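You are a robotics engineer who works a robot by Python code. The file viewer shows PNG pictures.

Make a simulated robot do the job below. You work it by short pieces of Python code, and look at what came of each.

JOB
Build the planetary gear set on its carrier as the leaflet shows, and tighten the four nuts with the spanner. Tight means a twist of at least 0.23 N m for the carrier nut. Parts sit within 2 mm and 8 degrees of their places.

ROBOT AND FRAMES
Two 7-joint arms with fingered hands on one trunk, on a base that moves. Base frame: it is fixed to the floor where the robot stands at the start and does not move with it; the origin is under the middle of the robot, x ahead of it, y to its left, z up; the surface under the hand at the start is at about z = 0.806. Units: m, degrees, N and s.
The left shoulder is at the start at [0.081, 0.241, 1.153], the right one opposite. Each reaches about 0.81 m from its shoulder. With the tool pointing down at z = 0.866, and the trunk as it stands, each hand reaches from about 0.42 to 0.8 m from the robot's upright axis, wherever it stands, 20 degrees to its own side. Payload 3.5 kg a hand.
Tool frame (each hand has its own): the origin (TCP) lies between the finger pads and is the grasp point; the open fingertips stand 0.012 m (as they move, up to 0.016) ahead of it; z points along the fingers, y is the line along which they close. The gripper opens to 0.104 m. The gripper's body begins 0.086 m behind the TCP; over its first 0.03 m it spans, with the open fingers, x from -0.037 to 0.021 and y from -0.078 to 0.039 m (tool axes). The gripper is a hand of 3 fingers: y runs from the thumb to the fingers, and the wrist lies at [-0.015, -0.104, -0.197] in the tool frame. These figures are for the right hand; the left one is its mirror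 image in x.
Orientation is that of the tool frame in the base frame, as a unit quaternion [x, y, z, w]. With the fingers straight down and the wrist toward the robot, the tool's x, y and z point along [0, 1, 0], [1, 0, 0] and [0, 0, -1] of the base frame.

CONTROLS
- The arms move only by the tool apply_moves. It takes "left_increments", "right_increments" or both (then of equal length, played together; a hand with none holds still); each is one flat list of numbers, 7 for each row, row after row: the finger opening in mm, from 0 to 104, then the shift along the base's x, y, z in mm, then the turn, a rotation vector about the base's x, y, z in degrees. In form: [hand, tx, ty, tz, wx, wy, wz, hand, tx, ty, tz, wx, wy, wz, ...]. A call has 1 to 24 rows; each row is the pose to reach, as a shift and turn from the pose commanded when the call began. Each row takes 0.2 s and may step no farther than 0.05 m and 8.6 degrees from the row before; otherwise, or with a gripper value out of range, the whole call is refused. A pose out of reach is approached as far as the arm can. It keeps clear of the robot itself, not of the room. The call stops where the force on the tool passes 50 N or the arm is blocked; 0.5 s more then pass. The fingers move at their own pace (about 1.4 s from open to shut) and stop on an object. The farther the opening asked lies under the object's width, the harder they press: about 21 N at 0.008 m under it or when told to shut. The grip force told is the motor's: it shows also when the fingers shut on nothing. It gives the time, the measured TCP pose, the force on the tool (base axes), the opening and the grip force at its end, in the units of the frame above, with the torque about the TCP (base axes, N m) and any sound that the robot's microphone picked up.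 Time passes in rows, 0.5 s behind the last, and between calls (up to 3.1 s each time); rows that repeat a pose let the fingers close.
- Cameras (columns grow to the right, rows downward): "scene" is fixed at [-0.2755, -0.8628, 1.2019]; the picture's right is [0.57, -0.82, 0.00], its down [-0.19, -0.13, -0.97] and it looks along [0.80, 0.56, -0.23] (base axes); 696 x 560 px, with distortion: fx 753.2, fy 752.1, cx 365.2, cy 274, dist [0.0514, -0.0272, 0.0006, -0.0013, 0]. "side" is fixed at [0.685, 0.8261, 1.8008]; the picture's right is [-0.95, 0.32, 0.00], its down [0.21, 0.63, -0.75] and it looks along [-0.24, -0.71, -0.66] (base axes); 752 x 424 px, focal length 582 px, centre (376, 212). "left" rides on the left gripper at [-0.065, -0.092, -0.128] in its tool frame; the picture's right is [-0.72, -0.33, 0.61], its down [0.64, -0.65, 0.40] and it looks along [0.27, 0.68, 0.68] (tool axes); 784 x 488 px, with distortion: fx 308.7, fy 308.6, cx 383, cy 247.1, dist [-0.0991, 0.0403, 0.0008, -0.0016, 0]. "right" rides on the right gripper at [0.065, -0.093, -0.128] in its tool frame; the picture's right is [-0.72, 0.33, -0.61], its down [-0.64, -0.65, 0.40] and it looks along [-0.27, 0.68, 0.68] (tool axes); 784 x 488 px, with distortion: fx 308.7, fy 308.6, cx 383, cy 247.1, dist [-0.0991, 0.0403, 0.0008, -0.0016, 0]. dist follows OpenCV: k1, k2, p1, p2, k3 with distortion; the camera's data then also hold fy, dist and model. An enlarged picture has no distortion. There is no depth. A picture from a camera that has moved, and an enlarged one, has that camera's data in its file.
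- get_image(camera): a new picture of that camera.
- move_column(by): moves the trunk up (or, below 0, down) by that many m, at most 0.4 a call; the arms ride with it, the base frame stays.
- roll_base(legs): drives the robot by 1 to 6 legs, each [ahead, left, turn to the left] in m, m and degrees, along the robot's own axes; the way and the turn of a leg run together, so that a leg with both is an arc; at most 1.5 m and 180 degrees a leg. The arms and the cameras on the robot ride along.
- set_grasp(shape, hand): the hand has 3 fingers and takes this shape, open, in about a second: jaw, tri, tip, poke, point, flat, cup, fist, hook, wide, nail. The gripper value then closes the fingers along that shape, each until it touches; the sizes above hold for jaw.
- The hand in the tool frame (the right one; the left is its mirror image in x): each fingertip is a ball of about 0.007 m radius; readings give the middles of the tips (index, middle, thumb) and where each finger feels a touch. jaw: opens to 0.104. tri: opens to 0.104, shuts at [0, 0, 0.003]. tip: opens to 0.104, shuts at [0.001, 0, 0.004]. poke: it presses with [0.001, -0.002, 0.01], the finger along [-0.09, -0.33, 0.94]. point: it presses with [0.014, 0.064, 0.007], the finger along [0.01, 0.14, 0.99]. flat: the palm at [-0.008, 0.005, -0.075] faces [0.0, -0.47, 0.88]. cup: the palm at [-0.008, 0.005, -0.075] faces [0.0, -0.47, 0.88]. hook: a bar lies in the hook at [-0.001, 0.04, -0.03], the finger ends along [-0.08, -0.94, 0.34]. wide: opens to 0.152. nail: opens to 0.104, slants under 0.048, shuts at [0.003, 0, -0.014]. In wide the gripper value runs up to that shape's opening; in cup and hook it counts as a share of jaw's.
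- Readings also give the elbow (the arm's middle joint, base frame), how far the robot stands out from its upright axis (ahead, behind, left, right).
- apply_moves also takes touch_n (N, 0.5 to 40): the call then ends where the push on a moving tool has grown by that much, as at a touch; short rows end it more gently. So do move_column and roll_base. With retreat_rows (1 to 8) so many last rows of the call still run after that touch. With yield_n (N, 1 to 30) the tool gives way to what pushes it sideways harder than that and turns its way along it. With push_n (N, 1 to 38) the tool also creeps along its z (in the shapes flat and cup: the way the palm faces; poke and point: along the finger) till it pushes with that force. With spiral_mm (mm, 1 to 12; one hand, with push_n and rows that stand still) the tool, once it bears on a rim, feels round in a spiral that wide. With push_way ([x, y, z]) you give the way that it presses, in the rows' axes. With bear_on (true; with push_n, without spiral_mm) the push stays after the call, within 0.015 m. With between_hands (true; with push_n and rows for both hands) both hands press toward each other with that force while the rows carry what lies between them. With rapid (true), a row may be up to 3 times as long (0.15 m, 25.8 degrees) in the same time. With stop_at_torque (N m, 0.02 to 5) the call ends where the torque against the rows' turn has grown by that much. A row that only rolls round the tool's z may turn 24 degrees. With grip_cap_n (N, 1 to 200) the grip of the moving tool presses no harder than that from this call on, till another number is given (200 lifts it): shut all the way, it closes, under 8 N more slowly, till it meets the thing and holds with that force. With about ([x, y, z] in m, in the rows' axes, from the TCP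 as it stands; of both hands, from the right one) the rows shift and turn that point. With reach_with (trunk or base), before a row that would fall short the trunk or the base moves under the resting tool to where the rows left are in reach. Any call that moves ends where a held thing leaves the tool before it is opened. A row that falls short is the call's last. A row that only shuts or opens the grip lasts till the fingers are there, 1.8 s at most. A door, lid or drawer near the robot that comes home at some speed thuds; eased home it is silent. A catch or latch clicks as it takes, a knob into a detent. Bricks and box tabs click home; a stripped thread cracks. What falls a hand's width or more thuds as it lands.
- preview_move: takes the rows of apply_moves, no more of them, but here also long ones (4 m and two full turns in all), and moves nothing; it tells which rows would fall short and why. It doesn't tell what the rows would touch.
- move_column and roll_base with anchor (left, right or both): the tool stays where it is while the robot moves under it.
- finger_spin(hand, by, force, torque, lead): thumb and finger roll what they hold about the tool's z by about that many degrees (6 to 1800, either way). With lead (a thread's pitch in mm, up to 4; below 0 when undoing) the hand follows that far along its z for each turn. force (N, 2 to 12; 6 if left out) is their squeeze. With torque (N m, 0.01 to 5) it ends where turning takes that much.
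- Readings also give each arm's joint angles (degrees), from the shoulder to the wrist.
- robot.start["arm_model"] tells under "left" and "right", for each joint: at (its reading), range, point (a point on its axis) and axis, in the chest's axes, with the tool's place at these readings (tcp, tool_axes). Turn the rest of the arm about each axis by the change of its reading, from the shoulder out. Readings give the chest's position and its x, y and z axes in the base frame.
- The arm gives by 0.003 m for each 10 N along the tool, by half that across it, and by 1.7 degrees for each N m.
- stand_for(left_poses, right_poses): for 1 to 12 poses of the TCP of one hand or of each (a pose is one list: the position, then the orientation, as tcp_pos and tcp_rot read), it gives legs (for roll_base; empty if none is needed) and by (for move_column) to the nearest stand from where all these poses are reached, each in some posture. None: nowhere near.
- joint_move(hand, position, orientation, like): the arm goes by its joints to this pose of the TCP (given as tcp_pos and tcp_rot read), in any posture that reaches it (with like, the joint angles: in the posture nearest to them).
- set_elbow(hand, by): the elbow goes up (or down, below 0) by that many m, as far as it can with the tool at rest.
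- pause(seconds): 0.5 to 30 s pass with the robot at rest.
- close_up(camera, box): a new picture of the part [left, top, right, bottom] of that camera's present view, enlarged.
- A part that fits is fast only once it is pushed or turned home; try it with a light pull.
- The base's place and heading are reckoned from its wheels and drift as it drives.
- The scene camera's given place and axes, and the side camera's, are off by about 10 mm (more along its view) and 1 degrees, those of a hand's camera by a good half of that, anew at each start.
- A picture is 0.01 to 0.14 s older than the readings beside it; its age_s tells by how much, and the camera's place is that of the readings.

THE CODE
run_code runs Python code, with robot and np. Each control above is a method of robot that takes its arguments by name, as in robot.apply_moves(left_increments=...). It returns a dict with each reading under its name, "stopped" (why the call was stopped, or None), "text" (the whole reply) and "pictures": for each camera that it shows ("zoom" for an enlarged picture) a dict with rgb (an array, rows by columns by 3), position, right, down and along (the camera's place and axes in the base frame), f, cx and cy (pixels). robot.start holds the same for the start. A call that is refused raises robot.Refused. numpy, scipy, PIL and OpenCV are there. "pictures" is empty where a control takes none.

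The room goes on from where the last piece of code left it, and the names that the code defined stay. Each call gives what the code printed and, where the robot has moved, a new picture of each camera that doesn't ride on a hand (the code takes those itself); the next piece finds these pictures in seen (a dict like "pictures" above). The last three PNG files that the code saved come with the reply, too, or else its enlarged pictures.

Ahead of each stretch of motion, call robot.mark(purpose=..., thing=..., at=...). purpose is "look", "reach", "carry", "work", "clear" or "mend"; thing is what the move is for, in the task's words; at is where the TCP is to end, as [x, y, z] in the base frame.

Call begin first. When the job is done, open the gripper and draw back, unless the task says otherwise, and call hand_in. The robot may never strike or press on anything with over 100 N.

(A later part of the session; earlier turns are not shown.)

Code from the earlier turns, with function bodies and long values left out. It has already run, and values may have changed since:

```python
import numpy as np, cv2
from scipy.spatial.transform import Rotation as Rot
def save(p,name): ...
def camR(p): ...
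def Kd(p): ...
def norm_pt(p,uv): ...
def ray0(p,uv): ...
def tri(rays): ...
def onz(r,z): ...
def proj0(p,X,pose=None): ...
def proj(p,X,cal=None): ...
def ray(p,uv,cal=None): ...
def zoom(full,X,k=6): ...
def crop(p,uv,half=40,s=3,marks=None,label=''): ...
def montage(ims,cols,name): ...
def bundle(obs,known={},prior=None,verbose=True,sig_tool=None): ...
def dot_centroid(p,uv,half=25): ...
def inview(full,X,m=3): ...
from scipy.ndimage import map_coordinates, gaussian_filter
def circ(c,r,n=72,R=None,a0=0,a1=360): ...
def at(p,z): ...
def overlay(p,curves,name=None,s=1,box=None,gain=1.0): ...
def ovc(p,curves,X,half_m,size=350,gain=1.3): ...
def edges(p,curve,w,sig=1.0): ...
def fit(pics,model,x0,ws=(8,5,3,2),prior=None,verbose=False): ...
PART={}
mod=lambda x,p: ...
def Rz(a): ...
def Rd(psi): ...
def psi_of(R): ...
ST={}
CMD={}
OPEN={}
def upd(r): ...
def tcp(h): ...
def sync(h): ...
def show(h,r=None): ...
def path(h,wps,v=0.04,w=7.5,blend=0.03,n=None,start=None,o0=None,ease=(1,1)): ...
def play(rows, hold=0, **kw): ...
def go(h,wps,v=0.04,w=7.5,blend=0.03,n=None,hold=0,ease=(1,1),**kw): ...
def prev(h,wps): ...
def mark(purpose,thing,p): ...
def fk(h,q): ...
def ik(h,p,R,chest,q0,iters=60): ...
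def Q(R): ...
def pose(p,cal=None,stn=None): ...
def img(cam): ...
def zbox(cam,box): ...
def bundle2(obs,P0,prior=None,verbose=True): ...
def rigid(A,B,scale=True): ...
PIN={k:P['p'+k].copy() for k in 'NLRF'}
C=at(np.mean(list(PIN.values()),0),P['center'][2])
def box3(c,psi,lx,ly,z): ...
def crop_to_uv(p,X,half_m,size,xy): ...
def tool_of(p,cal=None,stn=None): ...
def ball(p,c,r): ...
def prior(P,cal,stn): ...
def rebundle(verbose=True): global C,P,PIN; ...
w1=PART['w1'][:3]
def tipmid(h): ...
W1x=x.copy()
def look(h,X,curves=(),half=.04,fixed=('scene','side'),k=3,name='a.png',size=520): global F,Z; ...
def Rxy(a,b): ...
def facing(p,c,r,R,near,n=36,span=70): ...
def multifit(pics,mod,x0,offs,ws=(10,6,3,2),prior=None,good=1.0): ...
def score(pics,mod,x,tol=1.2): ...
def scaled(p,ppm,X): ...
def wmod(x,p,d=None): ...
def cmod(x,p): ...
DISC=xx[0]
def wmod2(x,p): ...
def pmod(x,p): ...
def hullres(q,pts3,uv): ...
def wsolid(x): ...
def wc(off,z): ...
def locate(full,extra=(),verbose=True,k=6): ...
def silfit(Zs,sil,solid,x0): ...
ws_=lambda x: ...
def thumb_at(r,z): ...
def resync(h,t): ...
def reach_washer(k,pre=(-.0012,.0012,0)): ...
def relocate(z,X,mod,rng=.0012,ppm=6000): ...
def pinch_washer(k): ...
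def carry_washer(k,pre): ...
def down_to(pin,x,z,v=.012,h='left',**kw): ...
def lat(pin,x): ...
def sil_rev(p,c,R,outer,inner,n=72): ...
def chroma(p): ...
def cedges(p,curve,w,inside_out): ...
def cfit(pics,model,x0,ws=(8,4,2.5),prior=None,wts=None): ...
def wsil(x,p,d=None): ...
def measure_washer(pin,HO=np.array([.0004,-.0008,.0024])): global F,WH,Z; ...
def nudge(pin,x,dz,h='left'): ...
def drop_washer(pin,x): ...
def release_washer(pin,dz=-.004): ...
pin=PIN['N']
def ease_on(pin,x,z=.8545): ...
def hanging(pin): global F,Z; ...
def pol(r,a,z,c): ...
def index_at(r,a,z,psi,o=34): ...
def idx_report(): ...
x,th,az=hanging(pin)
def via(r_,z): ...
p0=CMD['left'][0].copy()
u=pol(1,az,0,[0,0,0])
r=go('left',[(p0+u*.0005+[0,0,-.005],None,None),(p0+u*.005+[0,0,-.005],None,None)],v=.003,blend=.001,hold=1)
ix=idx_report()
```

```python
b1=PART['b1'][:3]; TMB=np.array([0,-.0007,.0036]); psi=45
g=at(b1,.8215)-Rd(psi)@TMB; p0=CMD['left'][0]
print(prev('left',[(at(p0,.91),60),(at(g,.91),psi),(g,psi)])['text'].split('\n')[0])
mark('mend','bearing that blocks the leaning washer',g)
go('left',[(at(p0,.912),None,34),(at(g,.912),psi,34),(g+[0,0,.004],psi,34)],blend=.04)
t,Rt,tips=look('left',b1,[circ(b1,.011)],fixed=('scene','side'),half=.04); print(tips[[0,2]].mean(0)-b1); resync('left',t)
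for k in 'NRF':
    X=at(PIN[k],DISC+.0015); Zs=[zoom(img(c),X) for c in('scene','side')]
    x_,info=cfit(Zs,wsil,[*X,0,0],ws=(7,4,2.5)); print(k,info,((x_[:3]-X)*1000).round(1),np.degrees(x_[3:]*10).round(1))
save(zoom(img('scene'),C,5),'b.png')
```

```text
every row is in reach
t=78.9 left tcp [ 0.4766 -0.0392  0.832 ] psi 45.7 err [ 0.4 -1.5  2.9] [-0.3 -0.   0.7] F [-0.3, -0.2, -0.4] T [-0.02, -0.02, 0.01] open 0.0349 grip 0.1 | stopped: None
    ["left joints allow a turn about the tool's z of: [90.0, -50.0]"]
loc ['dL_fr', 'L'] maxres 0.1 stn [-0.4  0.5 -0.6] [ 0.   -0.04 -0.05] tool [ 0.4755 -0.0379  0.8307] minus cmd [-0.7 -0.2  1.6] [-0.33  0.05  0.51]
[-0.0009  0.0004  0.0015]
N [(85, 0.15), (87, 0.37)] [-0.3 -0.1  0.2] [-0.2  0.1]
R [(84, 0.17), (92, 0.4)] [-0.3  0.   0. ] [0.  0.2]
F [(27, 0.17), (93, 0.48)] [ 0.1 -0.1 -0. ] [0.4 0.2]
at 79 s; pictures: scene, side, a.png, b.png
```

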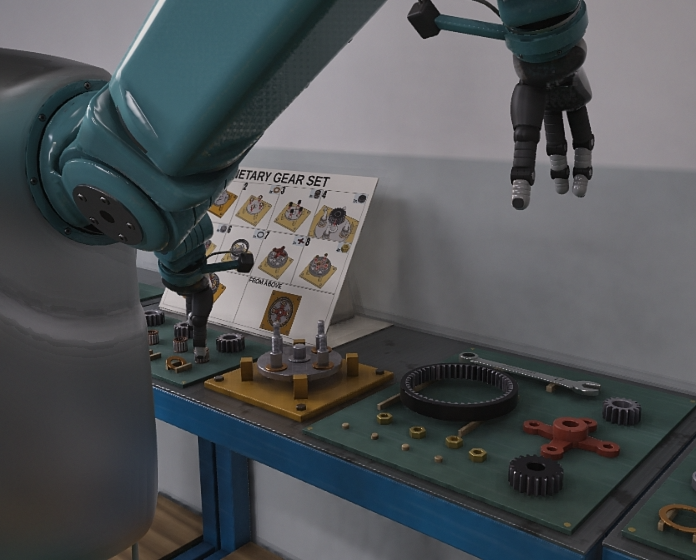

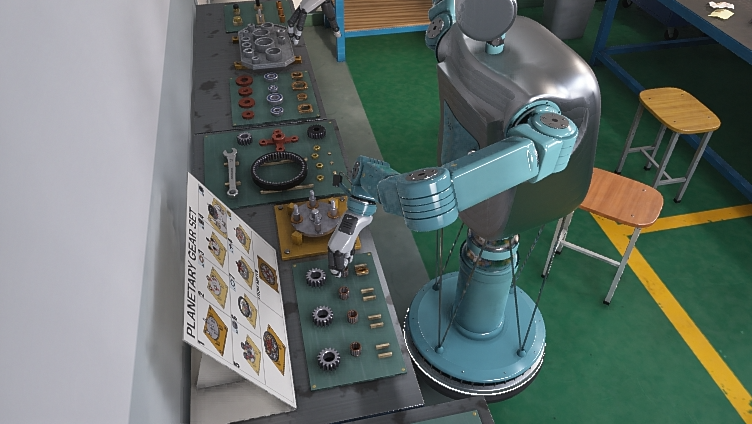

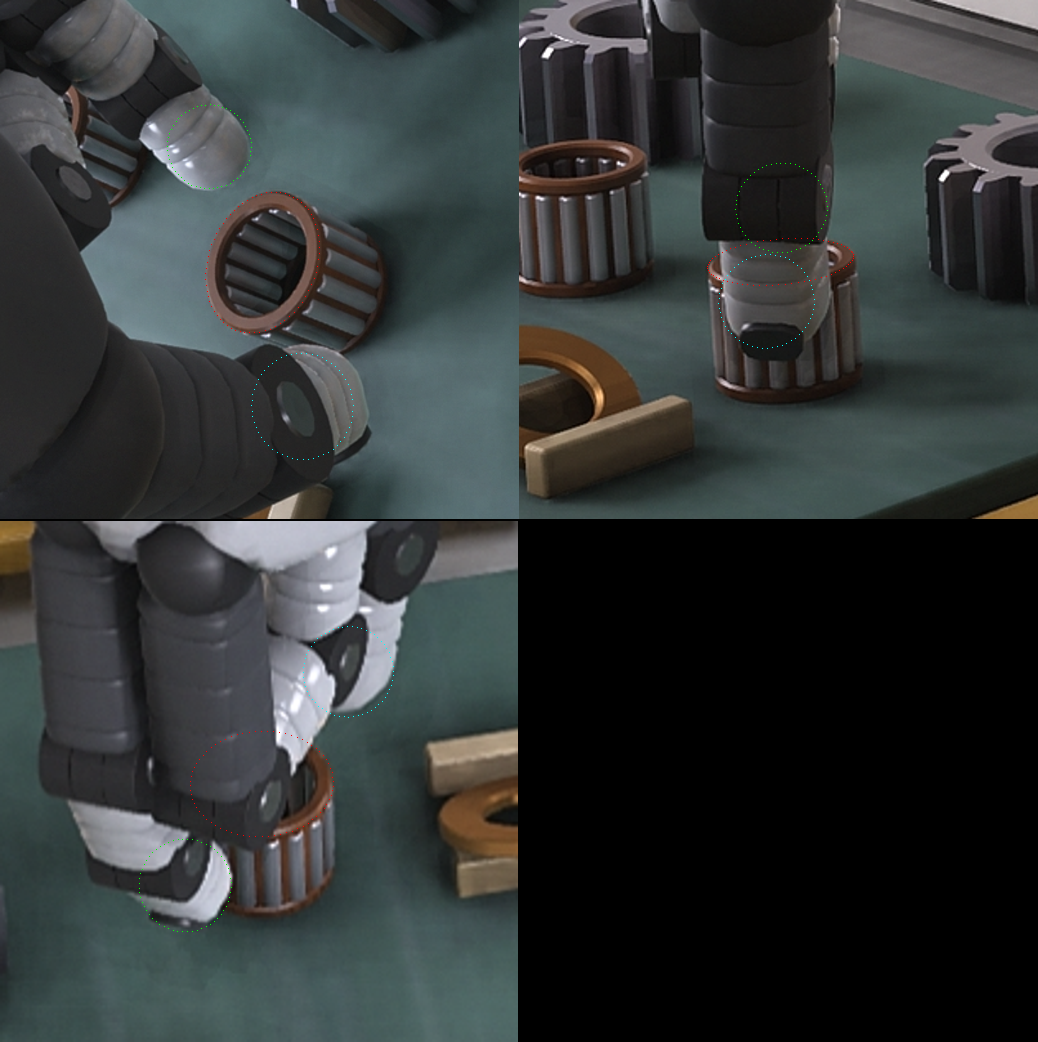

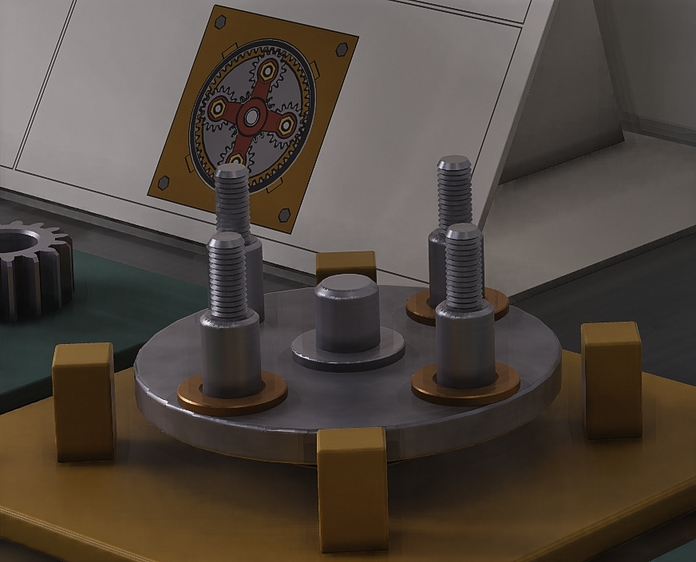

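```python
def close_at(h,g,R,o_open,o_shut,cap,n=2,hold=1):
    rows=path(h,[(g,R,o_open)],n=n); rows=np.vstack([rows,rows[-1:]]); rows[-1,0]=o_shut
    r=play({h:rows},hold=hold,grip_cap_n=cap); print('  tips',ST[h+'_fingertips'],'touch',r.get(h+'_touch'),'mean F',r.get(h+'_mean force')); return r
g=at(b1,.8208)-Rd(45.5)@TMB
r=close_at('left',g,45,34,12,5)
if r['left_finger_force']>3:
    sh=np.array([-.002,-.032,0])
    rows=path('left',[(g+[0,0,.006],None,None),(g+sh+[0,0,.006],None,None),(g+sh+[0,0,-.0003],None,None)],v=.009,blend=.003)
    r=play({'left':rows})
    F=img('left'); t,Rt=locate(F); Xb=b1+sh
    Zs=[zoom(F,Xb,3),zoom(img('scene'),Xb),zoom(img('side'),Xb)]
    montage([ovc(q,[circ(Xb,.011),circ(at(Xb,.8068),.011)],Xb,.035,size=450) for q in Zs],3,'a.png')
```

```text
t=80.9 left tcp [ 0.4775 -0.0384  0.8253] psi 45.7 err [ 1.3 -0.7  0.9] [-0.3 -0.   0.7] F [0.1, -0.4, -0.1] T [0.03, -0.03, -0.03] open 0.0184 grip 5.3 | stopped: None
    ["left joints allow a turn about the tool's z of: [90.0, -50.0]"]
  tips [[0.0003, 0.0142, 0.0043], [0.0093, -0.0042, -0.0499], [-0.0008, -0.0182, 0.0031]] touch [[-0.0005, 0.0101, 0.0041], None, [-0.0003, -0.0129, 0.003]] mean F [-0.18, -0.01, 0.62]
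t=82.8 left tcp [ 0.4754 -0.0693  0.8244] psi 45.7 err [1.2 0.4 0.3] [-0.3 -0.   0.7] F [-0.1, 0.4, 0.9] T [0.02, -0.05, -0.02] open 0.0184 grip 5.3 | stopped: None
    ["left joints allow a turn about the tool's z of: [100.0, -50.0]"]
loc ['dL_nr', 'dL_fr', 'L'] maxres 0.3 stn [ 0.   0.6 -0.5] [ 0.13 -0.05  0.02] tool [ 0.4739 -0.0686  0.8236] minus cmd [-0.3  1.  -0.5] [-0.3  -0.06  0.62]
at 83 s; pictures: scene, side, a.png
```

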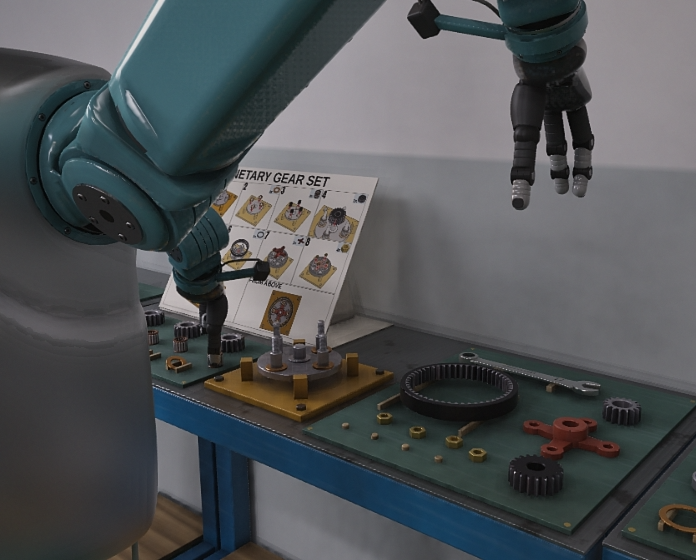

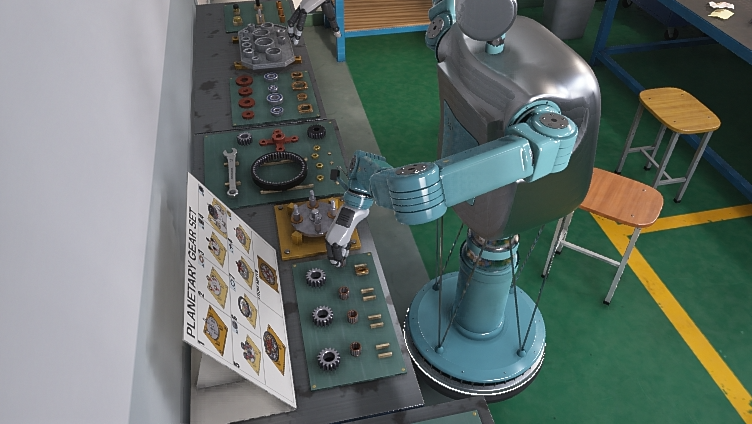

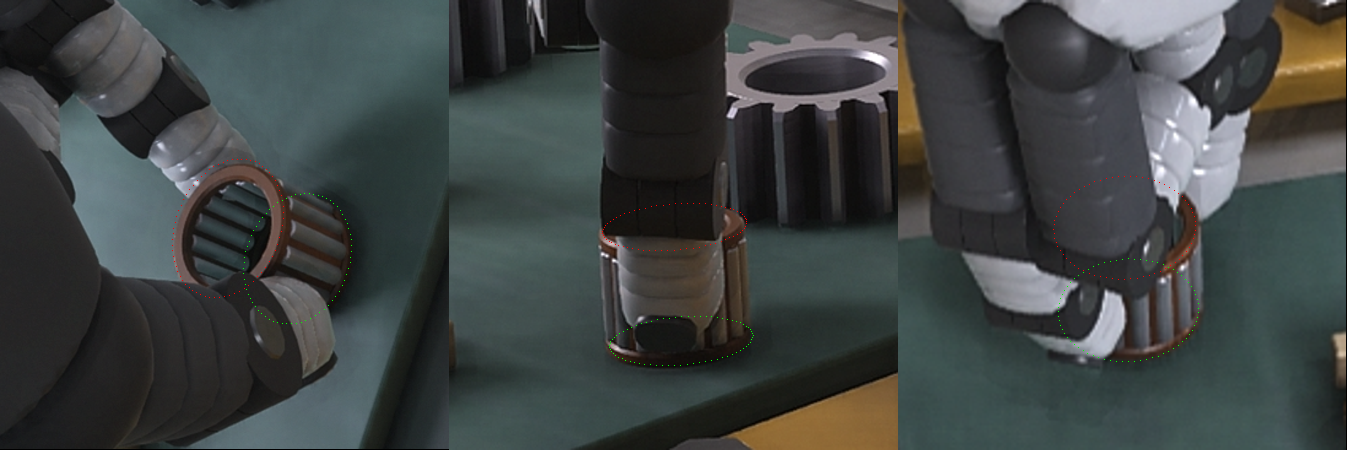

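```python
resync('left',t); p0=CMD['left'][0].copy()
Rw=Rxy(W1x[3]*10,W1x[4]*10); nw=Rw[:,2]; Rg=Rw@Rd(-4.5); cw=W1x[:3].copy()
g=cw-nw*.0006-Rg@np.array([0,-.0009,.0035])
print(prev('left',[(at(p0,.85),45),(g+[0,0,.03],Rg),(g,Rg)])['text'].split('\n')[0])
mark('mend','leaning washer',g)
rows=np.array([[34,0,0,0,0,0,0.]]); play({'left':rows},hold=1)
Rmid=Rot.from_rotvec(.75*Rot.from_matrix(Rg@Rd(45).T).as_rotvec()).as_matrix()@Rd(45)
go('left',[(at(p0,.852),None,36),(g+[0.005,-.008,.036],Rmid,40),(g+[0,0,.02],Rg,40),(g+[0,0,.004],Rg,40)],blend=.015,v=.03)
t,Rt,tips=look('left',cw,wsil(W1x,img('scene')),half=.04); print(tips[[0,2]]-cw,F['tips'])
```

```text
every row is in reach
t=84.2 left tcp [ 0.4753 -0.0693  0.824 ] psi 45.7 err [ 1.4 -0.7  0.4] [-0.4  0.   0.7] F [-0.2, -0.1, -0.3] T [-0.01, -0.02, 0.05] open 0.0328 grip 0.1 | stopped: None
    ["left joints allow a turn about the tool's z of: [100.0, -50.0]"]
t=87.2 left tcp [ 0.4374 -0.0306  0.8201] psi -3.9 err [ 2.5  0.3 -0.9] [-0.  -0.1  0.6] F [0.2, 0.3, -0.8] T [0.01, -0.01, 0.0] open 0.0395 grip 0.1 | stopped: None
    ["left joints allow a turn about the tool's z of: [70.0, -80.0]"]
loc ['dL_nr', 'dL_fr'] maxres 0.1 stn [-1.  -0.4  0.1] [-0.01 -0.03  0.01] tool [ 0.4359 -0.03    0.8205] minus cmd [ 1.   1.  -0.5] [-0.18  0.04  0.5 ]
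[[ 0.0294 -0.0004  0.002 ]
 [-0.0254  0.0024  0.0034]] [[-0.0001  0.0275  0.0044]
 [ 0.0083 -0.0029 -0.047 ]
 [-0.0004 -0.0274  0.0028]]
at 87 s; pictures: scene, side, a.png
```

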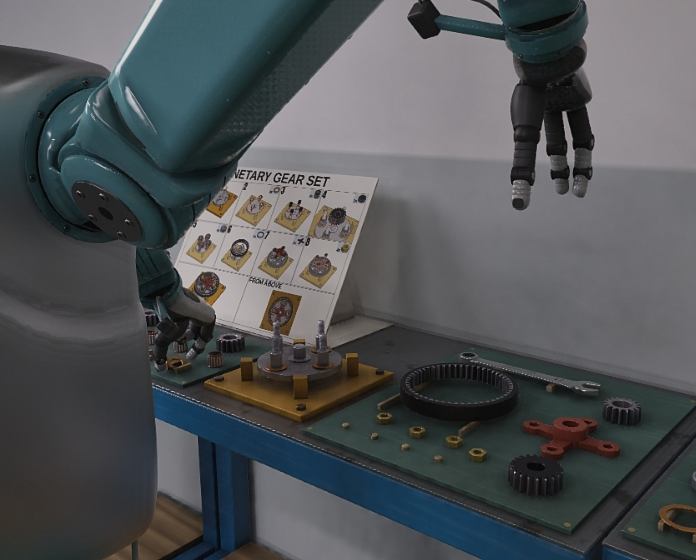

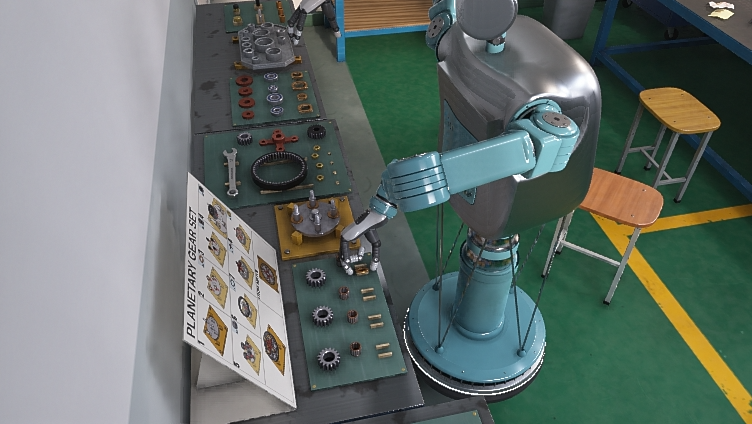

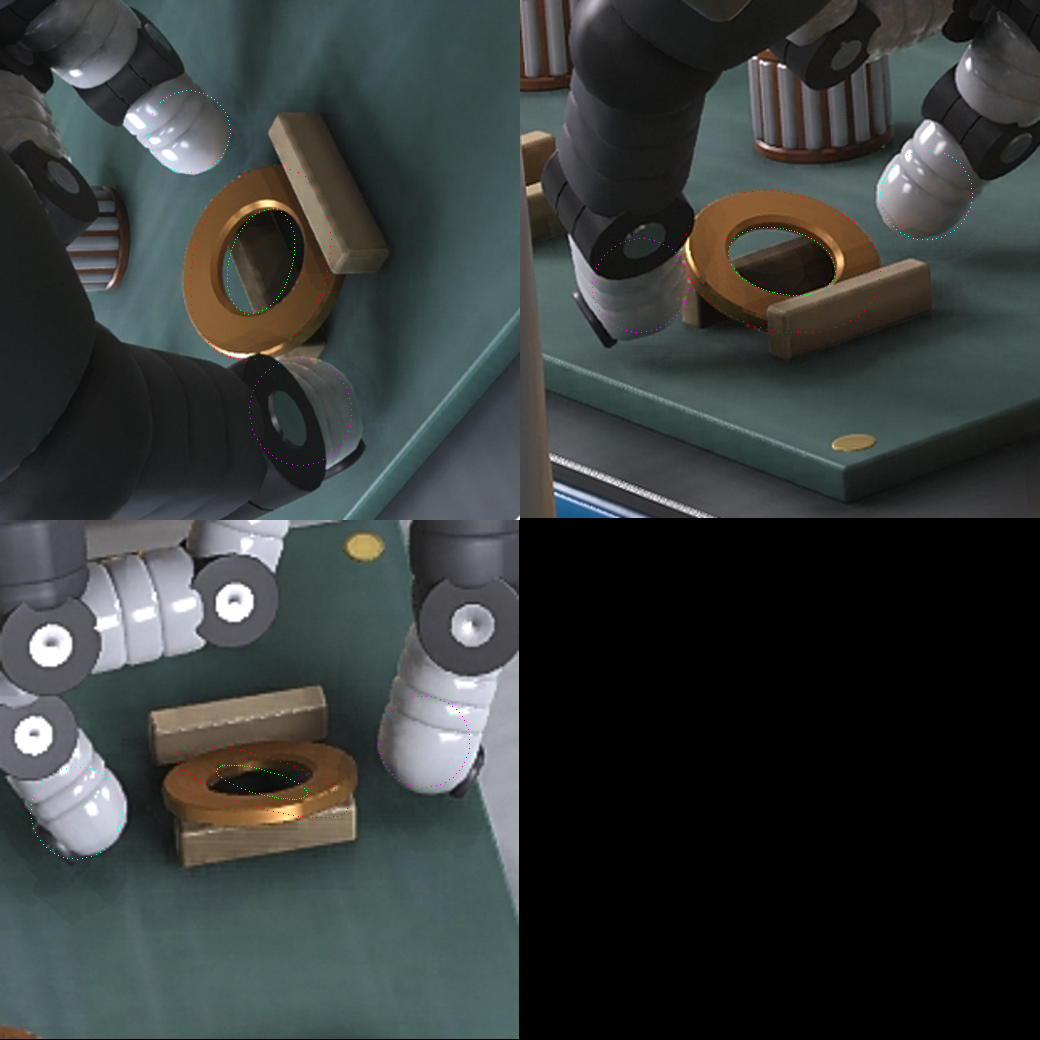

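```python
resync('left',t)
g=cw-nw*.0009-Rt@np.array([0,-.0009,.0035])+[0,-.0002,0]
r=close_at('left',g,None,40,20,4,hold=2)
t,Rt,tips=look('left',cw,[],half=.035); print((tips[[0,2]]-cw)@Rw)
```

```text
t=88.9 left tcp [ 0.4357 -0.0321  0.8168] psi -4.0 err [ 0.8 -1.1  0. ] [-0.1 -0.3  0.4] F [1.1, -1.2, 3.3] T [0.04, 0.02, 0.02] open 0.0225 grip 4.1 | stopped: None
    ["left joints allow a turn about the tool's z of: [70.0, -80.0]"]
  tips [[-0.0007, 0.0184, 0.0049], [0.0082, -0.0033, -0.0484], [0.0013, -0.0216, 0.0032]] touch [[-0.0011, 0.0169, 0.0081], None, [-0.001, -0.0185, 0.0067]] mean F [0.63, 0.06, 4.45]
loc ['dL_nr', 'dL_fr'] maxres 0.1 stn [ 0.3  0.  -0.8] [-0.    0.05 -0.01] tool [ 0.4356 -0.0327  0.8182] minus cmd [ 0.7 -1.7  1.4] [-0.29 -0.34  0.44]
[[ 0.02   -0.0031 -0.0002]
 [-0.0197  0.0017  0.0014]]
at 89 s; pictures: scene, side, a.png
```

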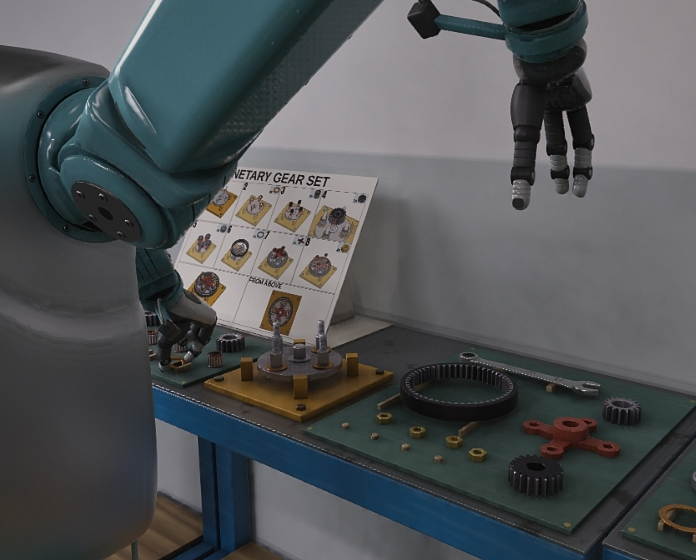

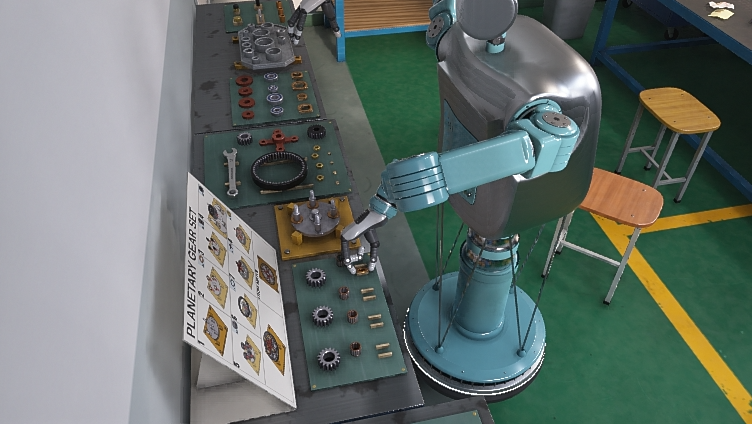

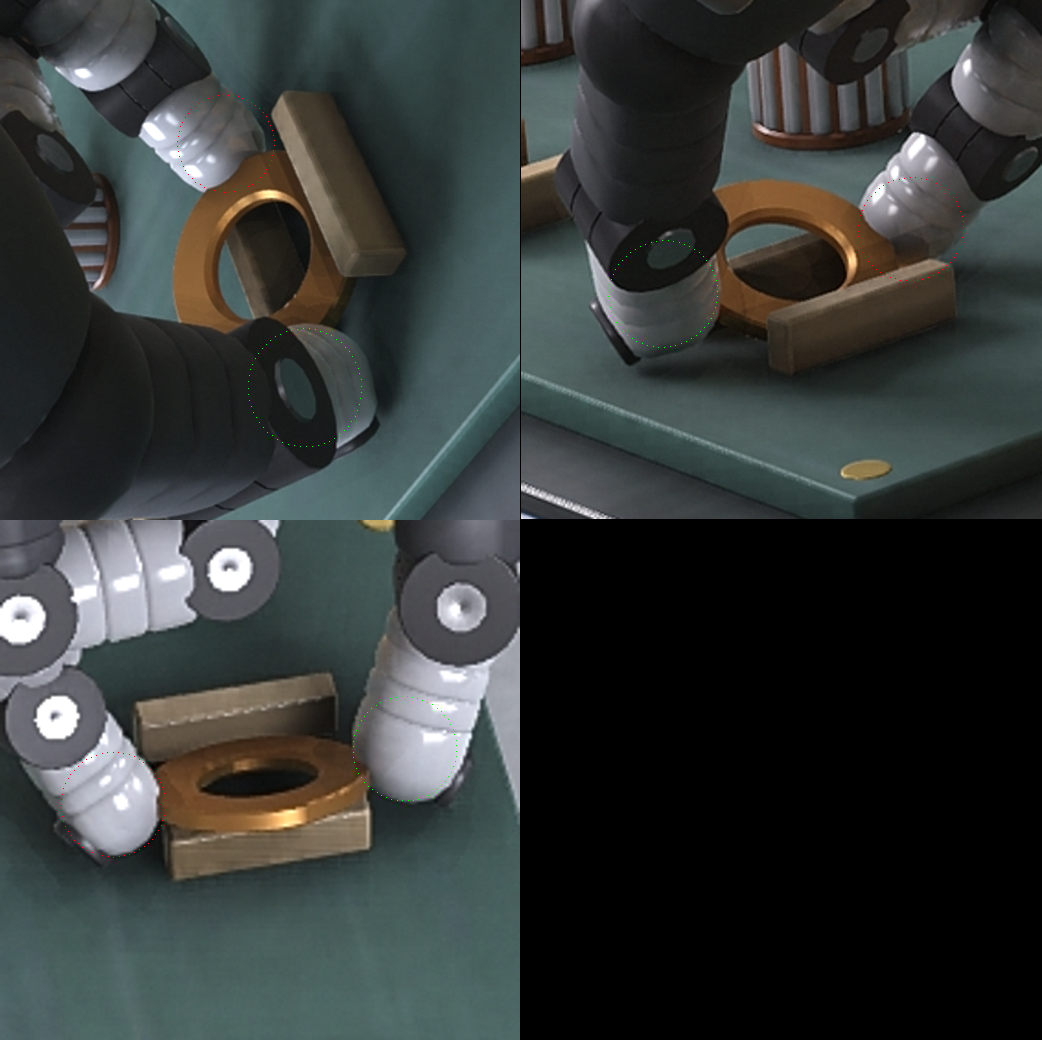

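```python
p0=CMD['left'][0].copy()
mark('carry','washer',at(PIN['L'],.862))
r=go('left',[(p0+[0,.0005,.016],None,None)],v=.004)
print(ST['left_fingertips'],r.get('left_touch'))
F=img('left'); t,Rt=locate(F); X=t+Rt@[0,-.0008,.004]
Z=[zoom(F,X,4)]+[zoom(img(c),X) for c in('scene','side')]; pics=[scaled(q,6000,X) for q in Z]
x,info=cfit(pics,wsil,[*X,*W1x[3:]],ws=(12,7,4,2.5)); WH=Rt.T@(x[:3]-t); print(info,WH*1000,np.degrees(x[3:]*10),Rt.T@Rxy(*(x[3:]*10))[:,2])
montage([ovc(q,wsil(x,q),X,.03,size=450) for q in Z],3,'a.png')
```

```text
t=90.5 left tcp [ 0.436  -0.0315  0.827 ] psi -4.0 err [ 1.1 -1.  -5.8] [-0.3 -0.3  0.4] F [-0.4, 0.1, 0.3] T [-0.02, 0.02, -0.03] open 0.0172 grip 0.1 | stopped: stopped in row 6 (left hand): the held thing left the tool; the commanded pose is now the measured one
    ["left joints allow a turn about the tool's z of: [70.0, -80.0]", 'stopped in row 6 (left hand): the held thing left the tool; the commanded pose is now the measured one']
[[0.0006, 0.0167, 0.0041], [0.0093, -0.0037, -0.0496], [0.0007, -0.0182, 0.0031]] None
loc ['dL_nr', 'dL_fr'] maxres 0.1 stn [-0.5 -0.6 -0.1] [-0.01  0.02 -0.06] tool [ 0.4345 -0.0319  0.8261] minus cmd [-1.5 -0.4 -0.9] [0.   0.21 0.06]
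[(1, 0.91), (8, 1.05), (49, 0.29)] [ 1.8825 -6.1636  4.5742] [ 48.5214 -20.8389] [-0.3956 -0.2628 -0.88  ]
at 90 s; pictures: scene, side, a.png
```

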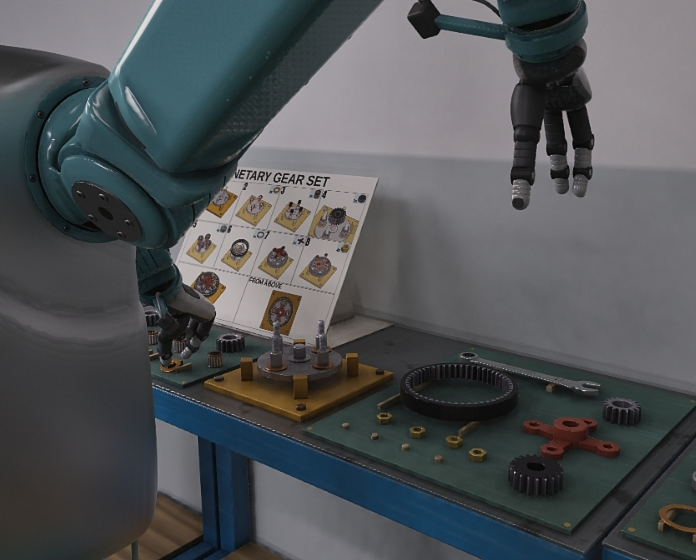

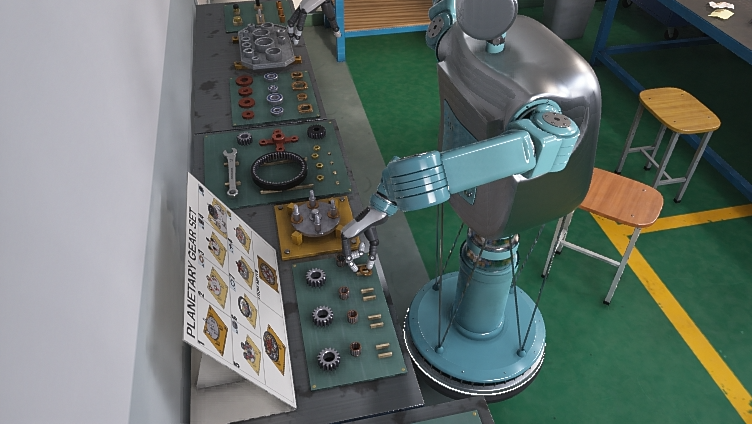

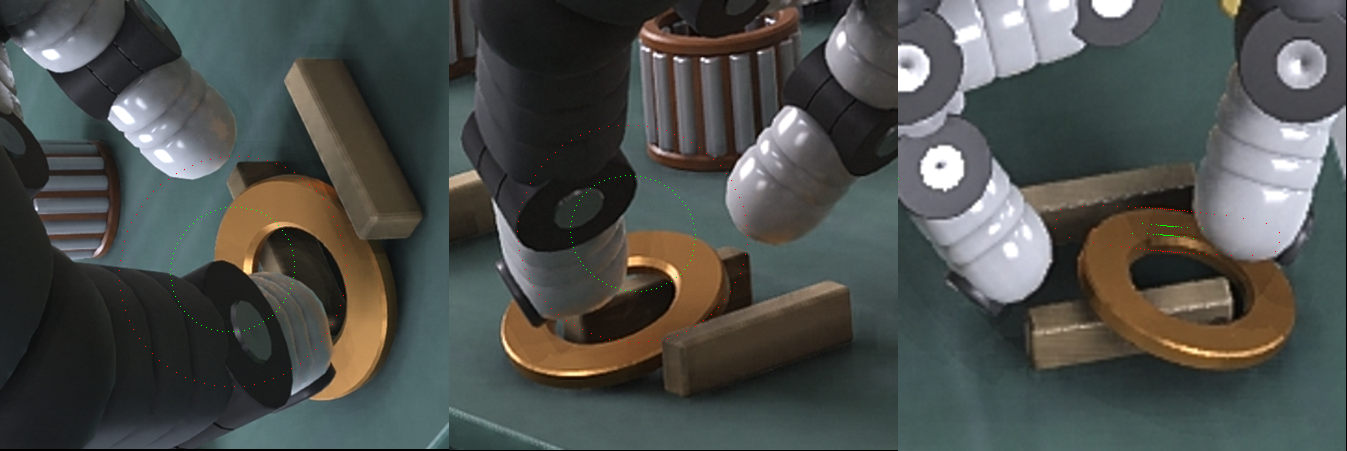

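```python
resync('left',t); CMD['left']=(t,Rt); OPEN['left']=20
X=cw+[-.009,0,0]
Z=[zoom(F,X,3)]+[zoom(img(c),X) for c in('scene','side')]; pics=[scaled(q,4000,X) for q in Z]
def wsearch(pics,X,rng=.008,n=4000,seed=0):
    ms=[gaussian_filter(((chroma(q)[1]>.25)&(chroma(q)[2]>.11)).astype(np.float32),1.5) for q in pics]
    def sc(x):
        R=Rxy(x[3]*10,x[4]*10); pts=np.vstack([circ(x[:3],r,24,R) for r in(.0105,.0135)]); hole=np.vstack([circ(x[:3],.003,6,R),circ(x[:3],.020,24,R)])
        return sum(map_coordinates(m,proj(q,pts)[:,::-1].T,order=1).mean()-.4*map_coordinates(m,proj(q,hole)[:,::-1].T,order=1).mean() for m,q in zip(ms,pics))
    rs=np.random.RandomState(seed); mu=np.r_[X,0,0]; sd=np.array([rng,rng,.003,.04,.04])*.6
    for it in range(8):
        S=mu+sd*rs.randn(300,5); v=np.array([sc(s) for s in S]); b=S[np.argsort(-v)[:25]]; mu=b.mean(0); sd=b.std(0)*1.1+1e-5
    return mu,v.max()
mu,v=wsearch(pics,X); x,info=cfit(pics,wsil,mu,ws=(8,5,3,2.5)); n=Rxy(x[3]*10,x[4]*10)[:,2]
print(v,info,x[:3],'rel rests',Rz(5.1)@(x[:3]-at(w1,.8062))*1000,'tilt',np.degrees(np.arccos(n[2])),'low az',np.degrees(np.arctan2(n[1],n[0])))
montage([ovc(q,wsil(x,q),X,.03,size=450) for q in Z],3,'a.png'); W1x=x.copy()
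```

```text
1.6772741 [(72, 0.41), (42, 0.35), (113, 0.26)] [ 0.4262 -0.0259  0.8126] rel rests [-8.4976  8.0336  6.4323] tilt 19.71556086222792 low az -169.42281998511456
at 90 s; pictures: a.png
```

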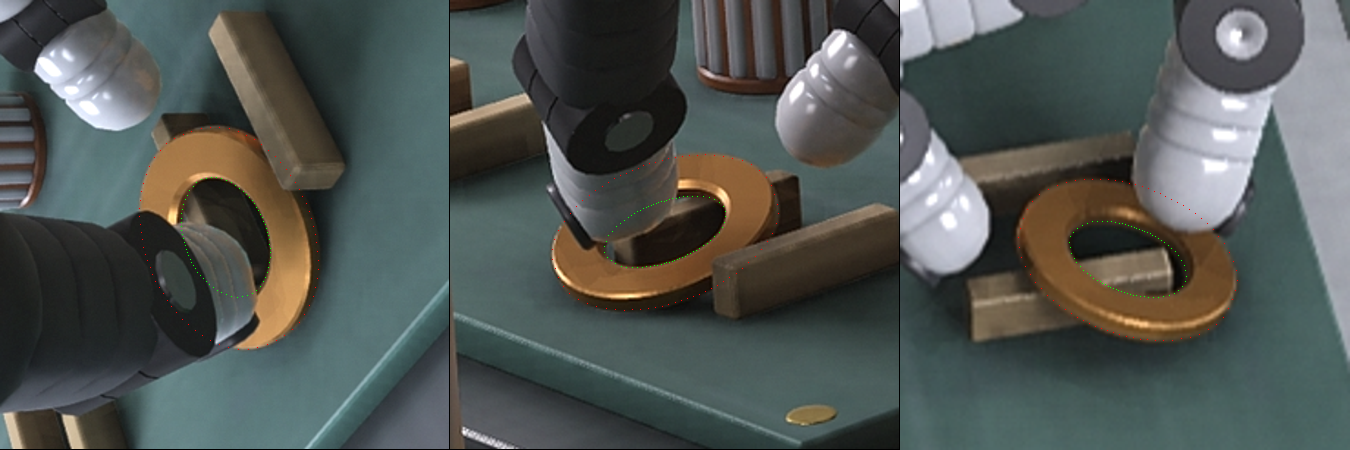

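```python
p0=CMD['left'][0].copy()
g=np.array([.428,-.030,.846])
mark('mend','leaning washer',g)
go('left',[(p0+[0,-.003,.012],None,28),(g,-20,40)],v=.02,blend=.005)
r=upd(robot.set_grasp(shape='nail',hand='left')); print(ST['left_opening'],ST['left_fingertips']); OPEN['left']=104
go('left',[(g,-20,40)],n=1,hold=1); print(ST['left_fingertips'])
t,Rt,tips=look('left',g,[],half=.05)
```

```text
t=92.6 left tcp [ 0.429  -0.0312  0.8456] psi -20.0 err [ 1.  -1.2 -0.4] [-0.  -0.2  0. ] F [-0.4, -0.5, 0.4] T [0.01, -0.03, 0.0] open 0.0392 grip 0.1 | stopped: None
    ["left joints allow a turn about the tool's z of: [40.0, -100.0]"]
0.1003 [[0.0002, 0.0569, 0.0031], [0.0089, -0.0039, -0.0475], [0.0002, -0.0587, 0.0018]]
t=95.0 left tcp [ 0.4291 -0.0311  0.8458] psi -19.8 err [ 1.1 -1.1 -0.2] [ 0.  -0.3  0.2] F [1.1, -0.6, 0.4] T [-0.01, 0.04, -0.02] open 0.0408 grip 0.1 | stopped: None
    ["left joints allow a turn about the tool's z of: [40.0, -100.0]"]
[[-0.001, 0.027, -0.0139], [0.0089, -0.0039, -0.0475], [0.0, -0.0282, -0.0152]]
loc ['dL_nr', 'dL_fr', 'L', 'F'] maxres 0.5 stn [-0.7 -0.6  0.1] [ 0.04 -0.07  0.06] tool [ 0.4284 -0.0302  0.8453] minus cmd [ 0.4 -0.2 -0.7] [-0.01 -0.27  0.12]
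at 95 s; pictures: scene, side, a.png
```

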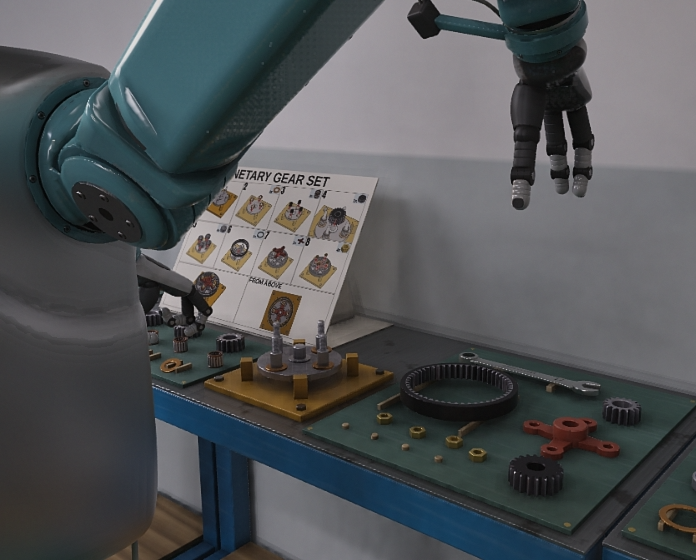

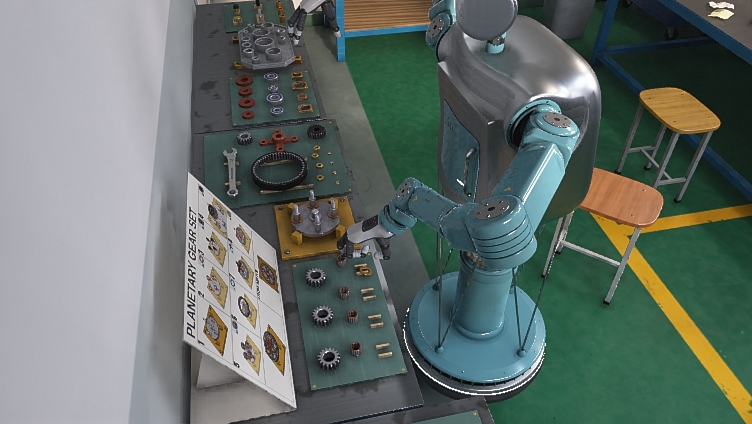

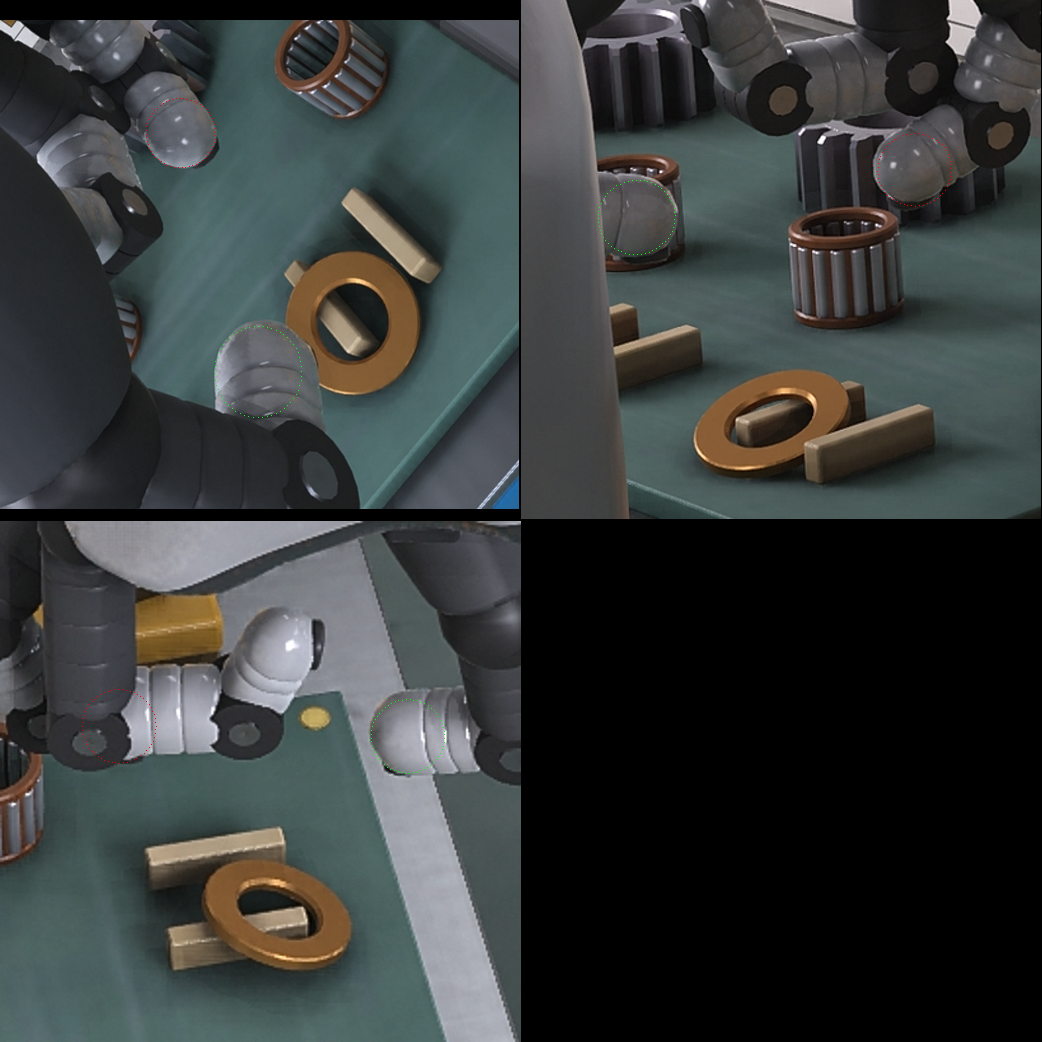

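```python
ims=[]
sc_=img('scene'); sd_=img('side')
for i in (0,2):
    for f_ in (F,sc_,sd_):
        q=zoom(f_,tips[i]); cur=[ball(q,tips[i],.007)]+[np.array([tips[i]+[0,0,-.0075]+Rt[:,1]*s*.001]) for s in (-7,0,7)]
        ims.append(ovc(q,cur,tips[i],.02,size=400,gain=1.8))
montage(ims,3,'a.png')
```

```text
at 95 s; pictures: a.png
```

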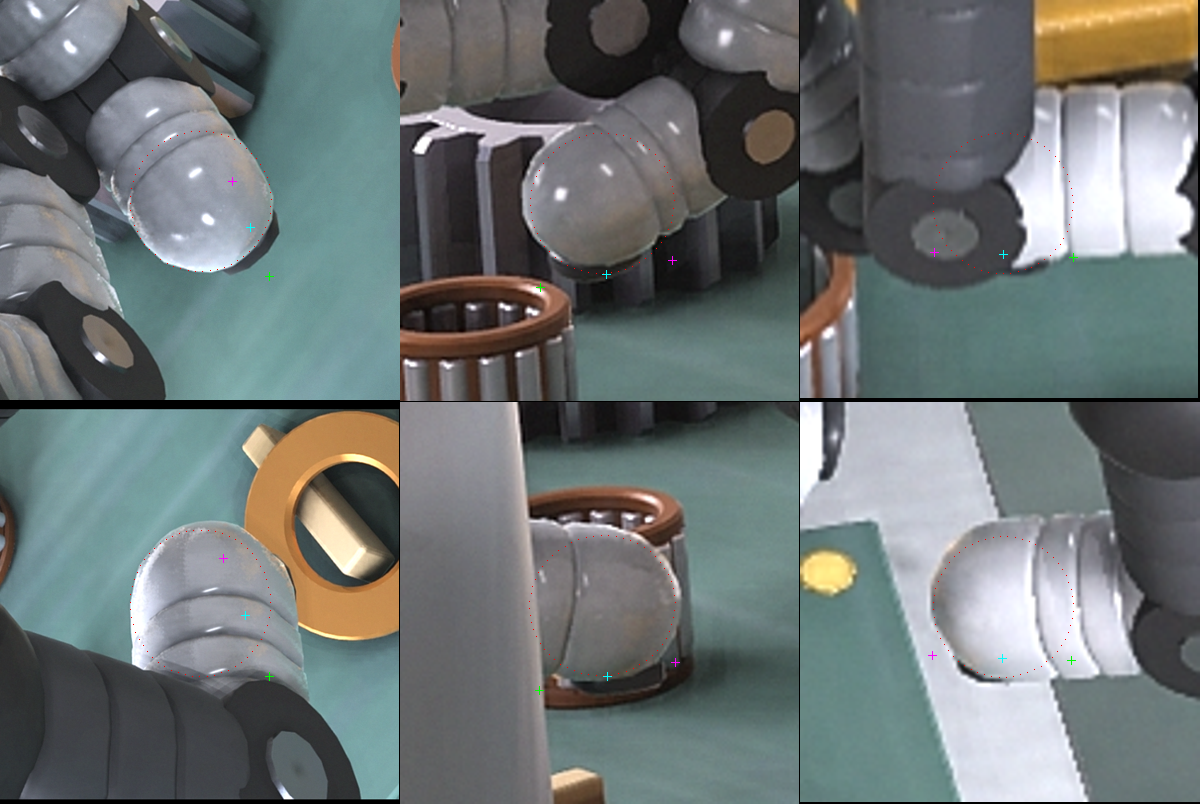

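```python
resync('left',t); cw=W1x[:3].copy(); psi=35
def lean(psi,a): return Rot.from_rotvec(np.radians(a)*np.array([np.sin(np.radians(psi)),-np.cos(np.radians(psi)),0])).as_matrix()@Rd(psi)
Rg=lean(psi,10); NM=np.array([-.0003,-.0006,-.0146])
g=at(cw,.8187)-Rg@NM
print(prev('left',[(g+[0,0,.02],Rg),(g,Rg)])['text'].split('\n')[0])
go('left',[(g+[0,0,.022],Rg,35),(g+[0,0,.004],Rg,35)],v=.02,blend=.008)
t,Rt,tips=look('left',cw,[circ(cw,.015,R=Rxy(*(W1x[3:]*10)))],half=.04); print(F['tips'],(tips[[0,2]]-at(cw,.8062))@Rz(psi)*1000)
```

```text
every row is in reach
t=97.7 left tcp [ 0.429  -0.0234  0.8089] psi 35.0 err [0.4 0.5 0.5] [0.1 0.1 0. ] F [0.0, -0.7, -0.8] T [0.0, 0.0, 0.01] open 0.0359 grip 0.1 | stopped: None
    ["left joints allow a turn about the tool's z of: [100.0, -30.0]"]
loc ['dL_nr', 'dL_fr'] maxres 0.1 stn [-0.5  0.2  0. ] [ 0.01  0.05 -0.07] tool [ 0.4284 -0.0234  0.809 ] minus cmd [-0.1  0.5  0.6] [-0.02  0.18 -0.08]
[[-0.0005  0.0252 -0.0139]
 [ 0.0089 -0.0039 -0.0475]
 [-0.0013 -0.0257 -0.0151]] [[ 25.7528   0.2144  20.822 ]
 [-24.6042  -0.5026  13.3024]]
at 98 s; pictures: scene, side, a.png
```

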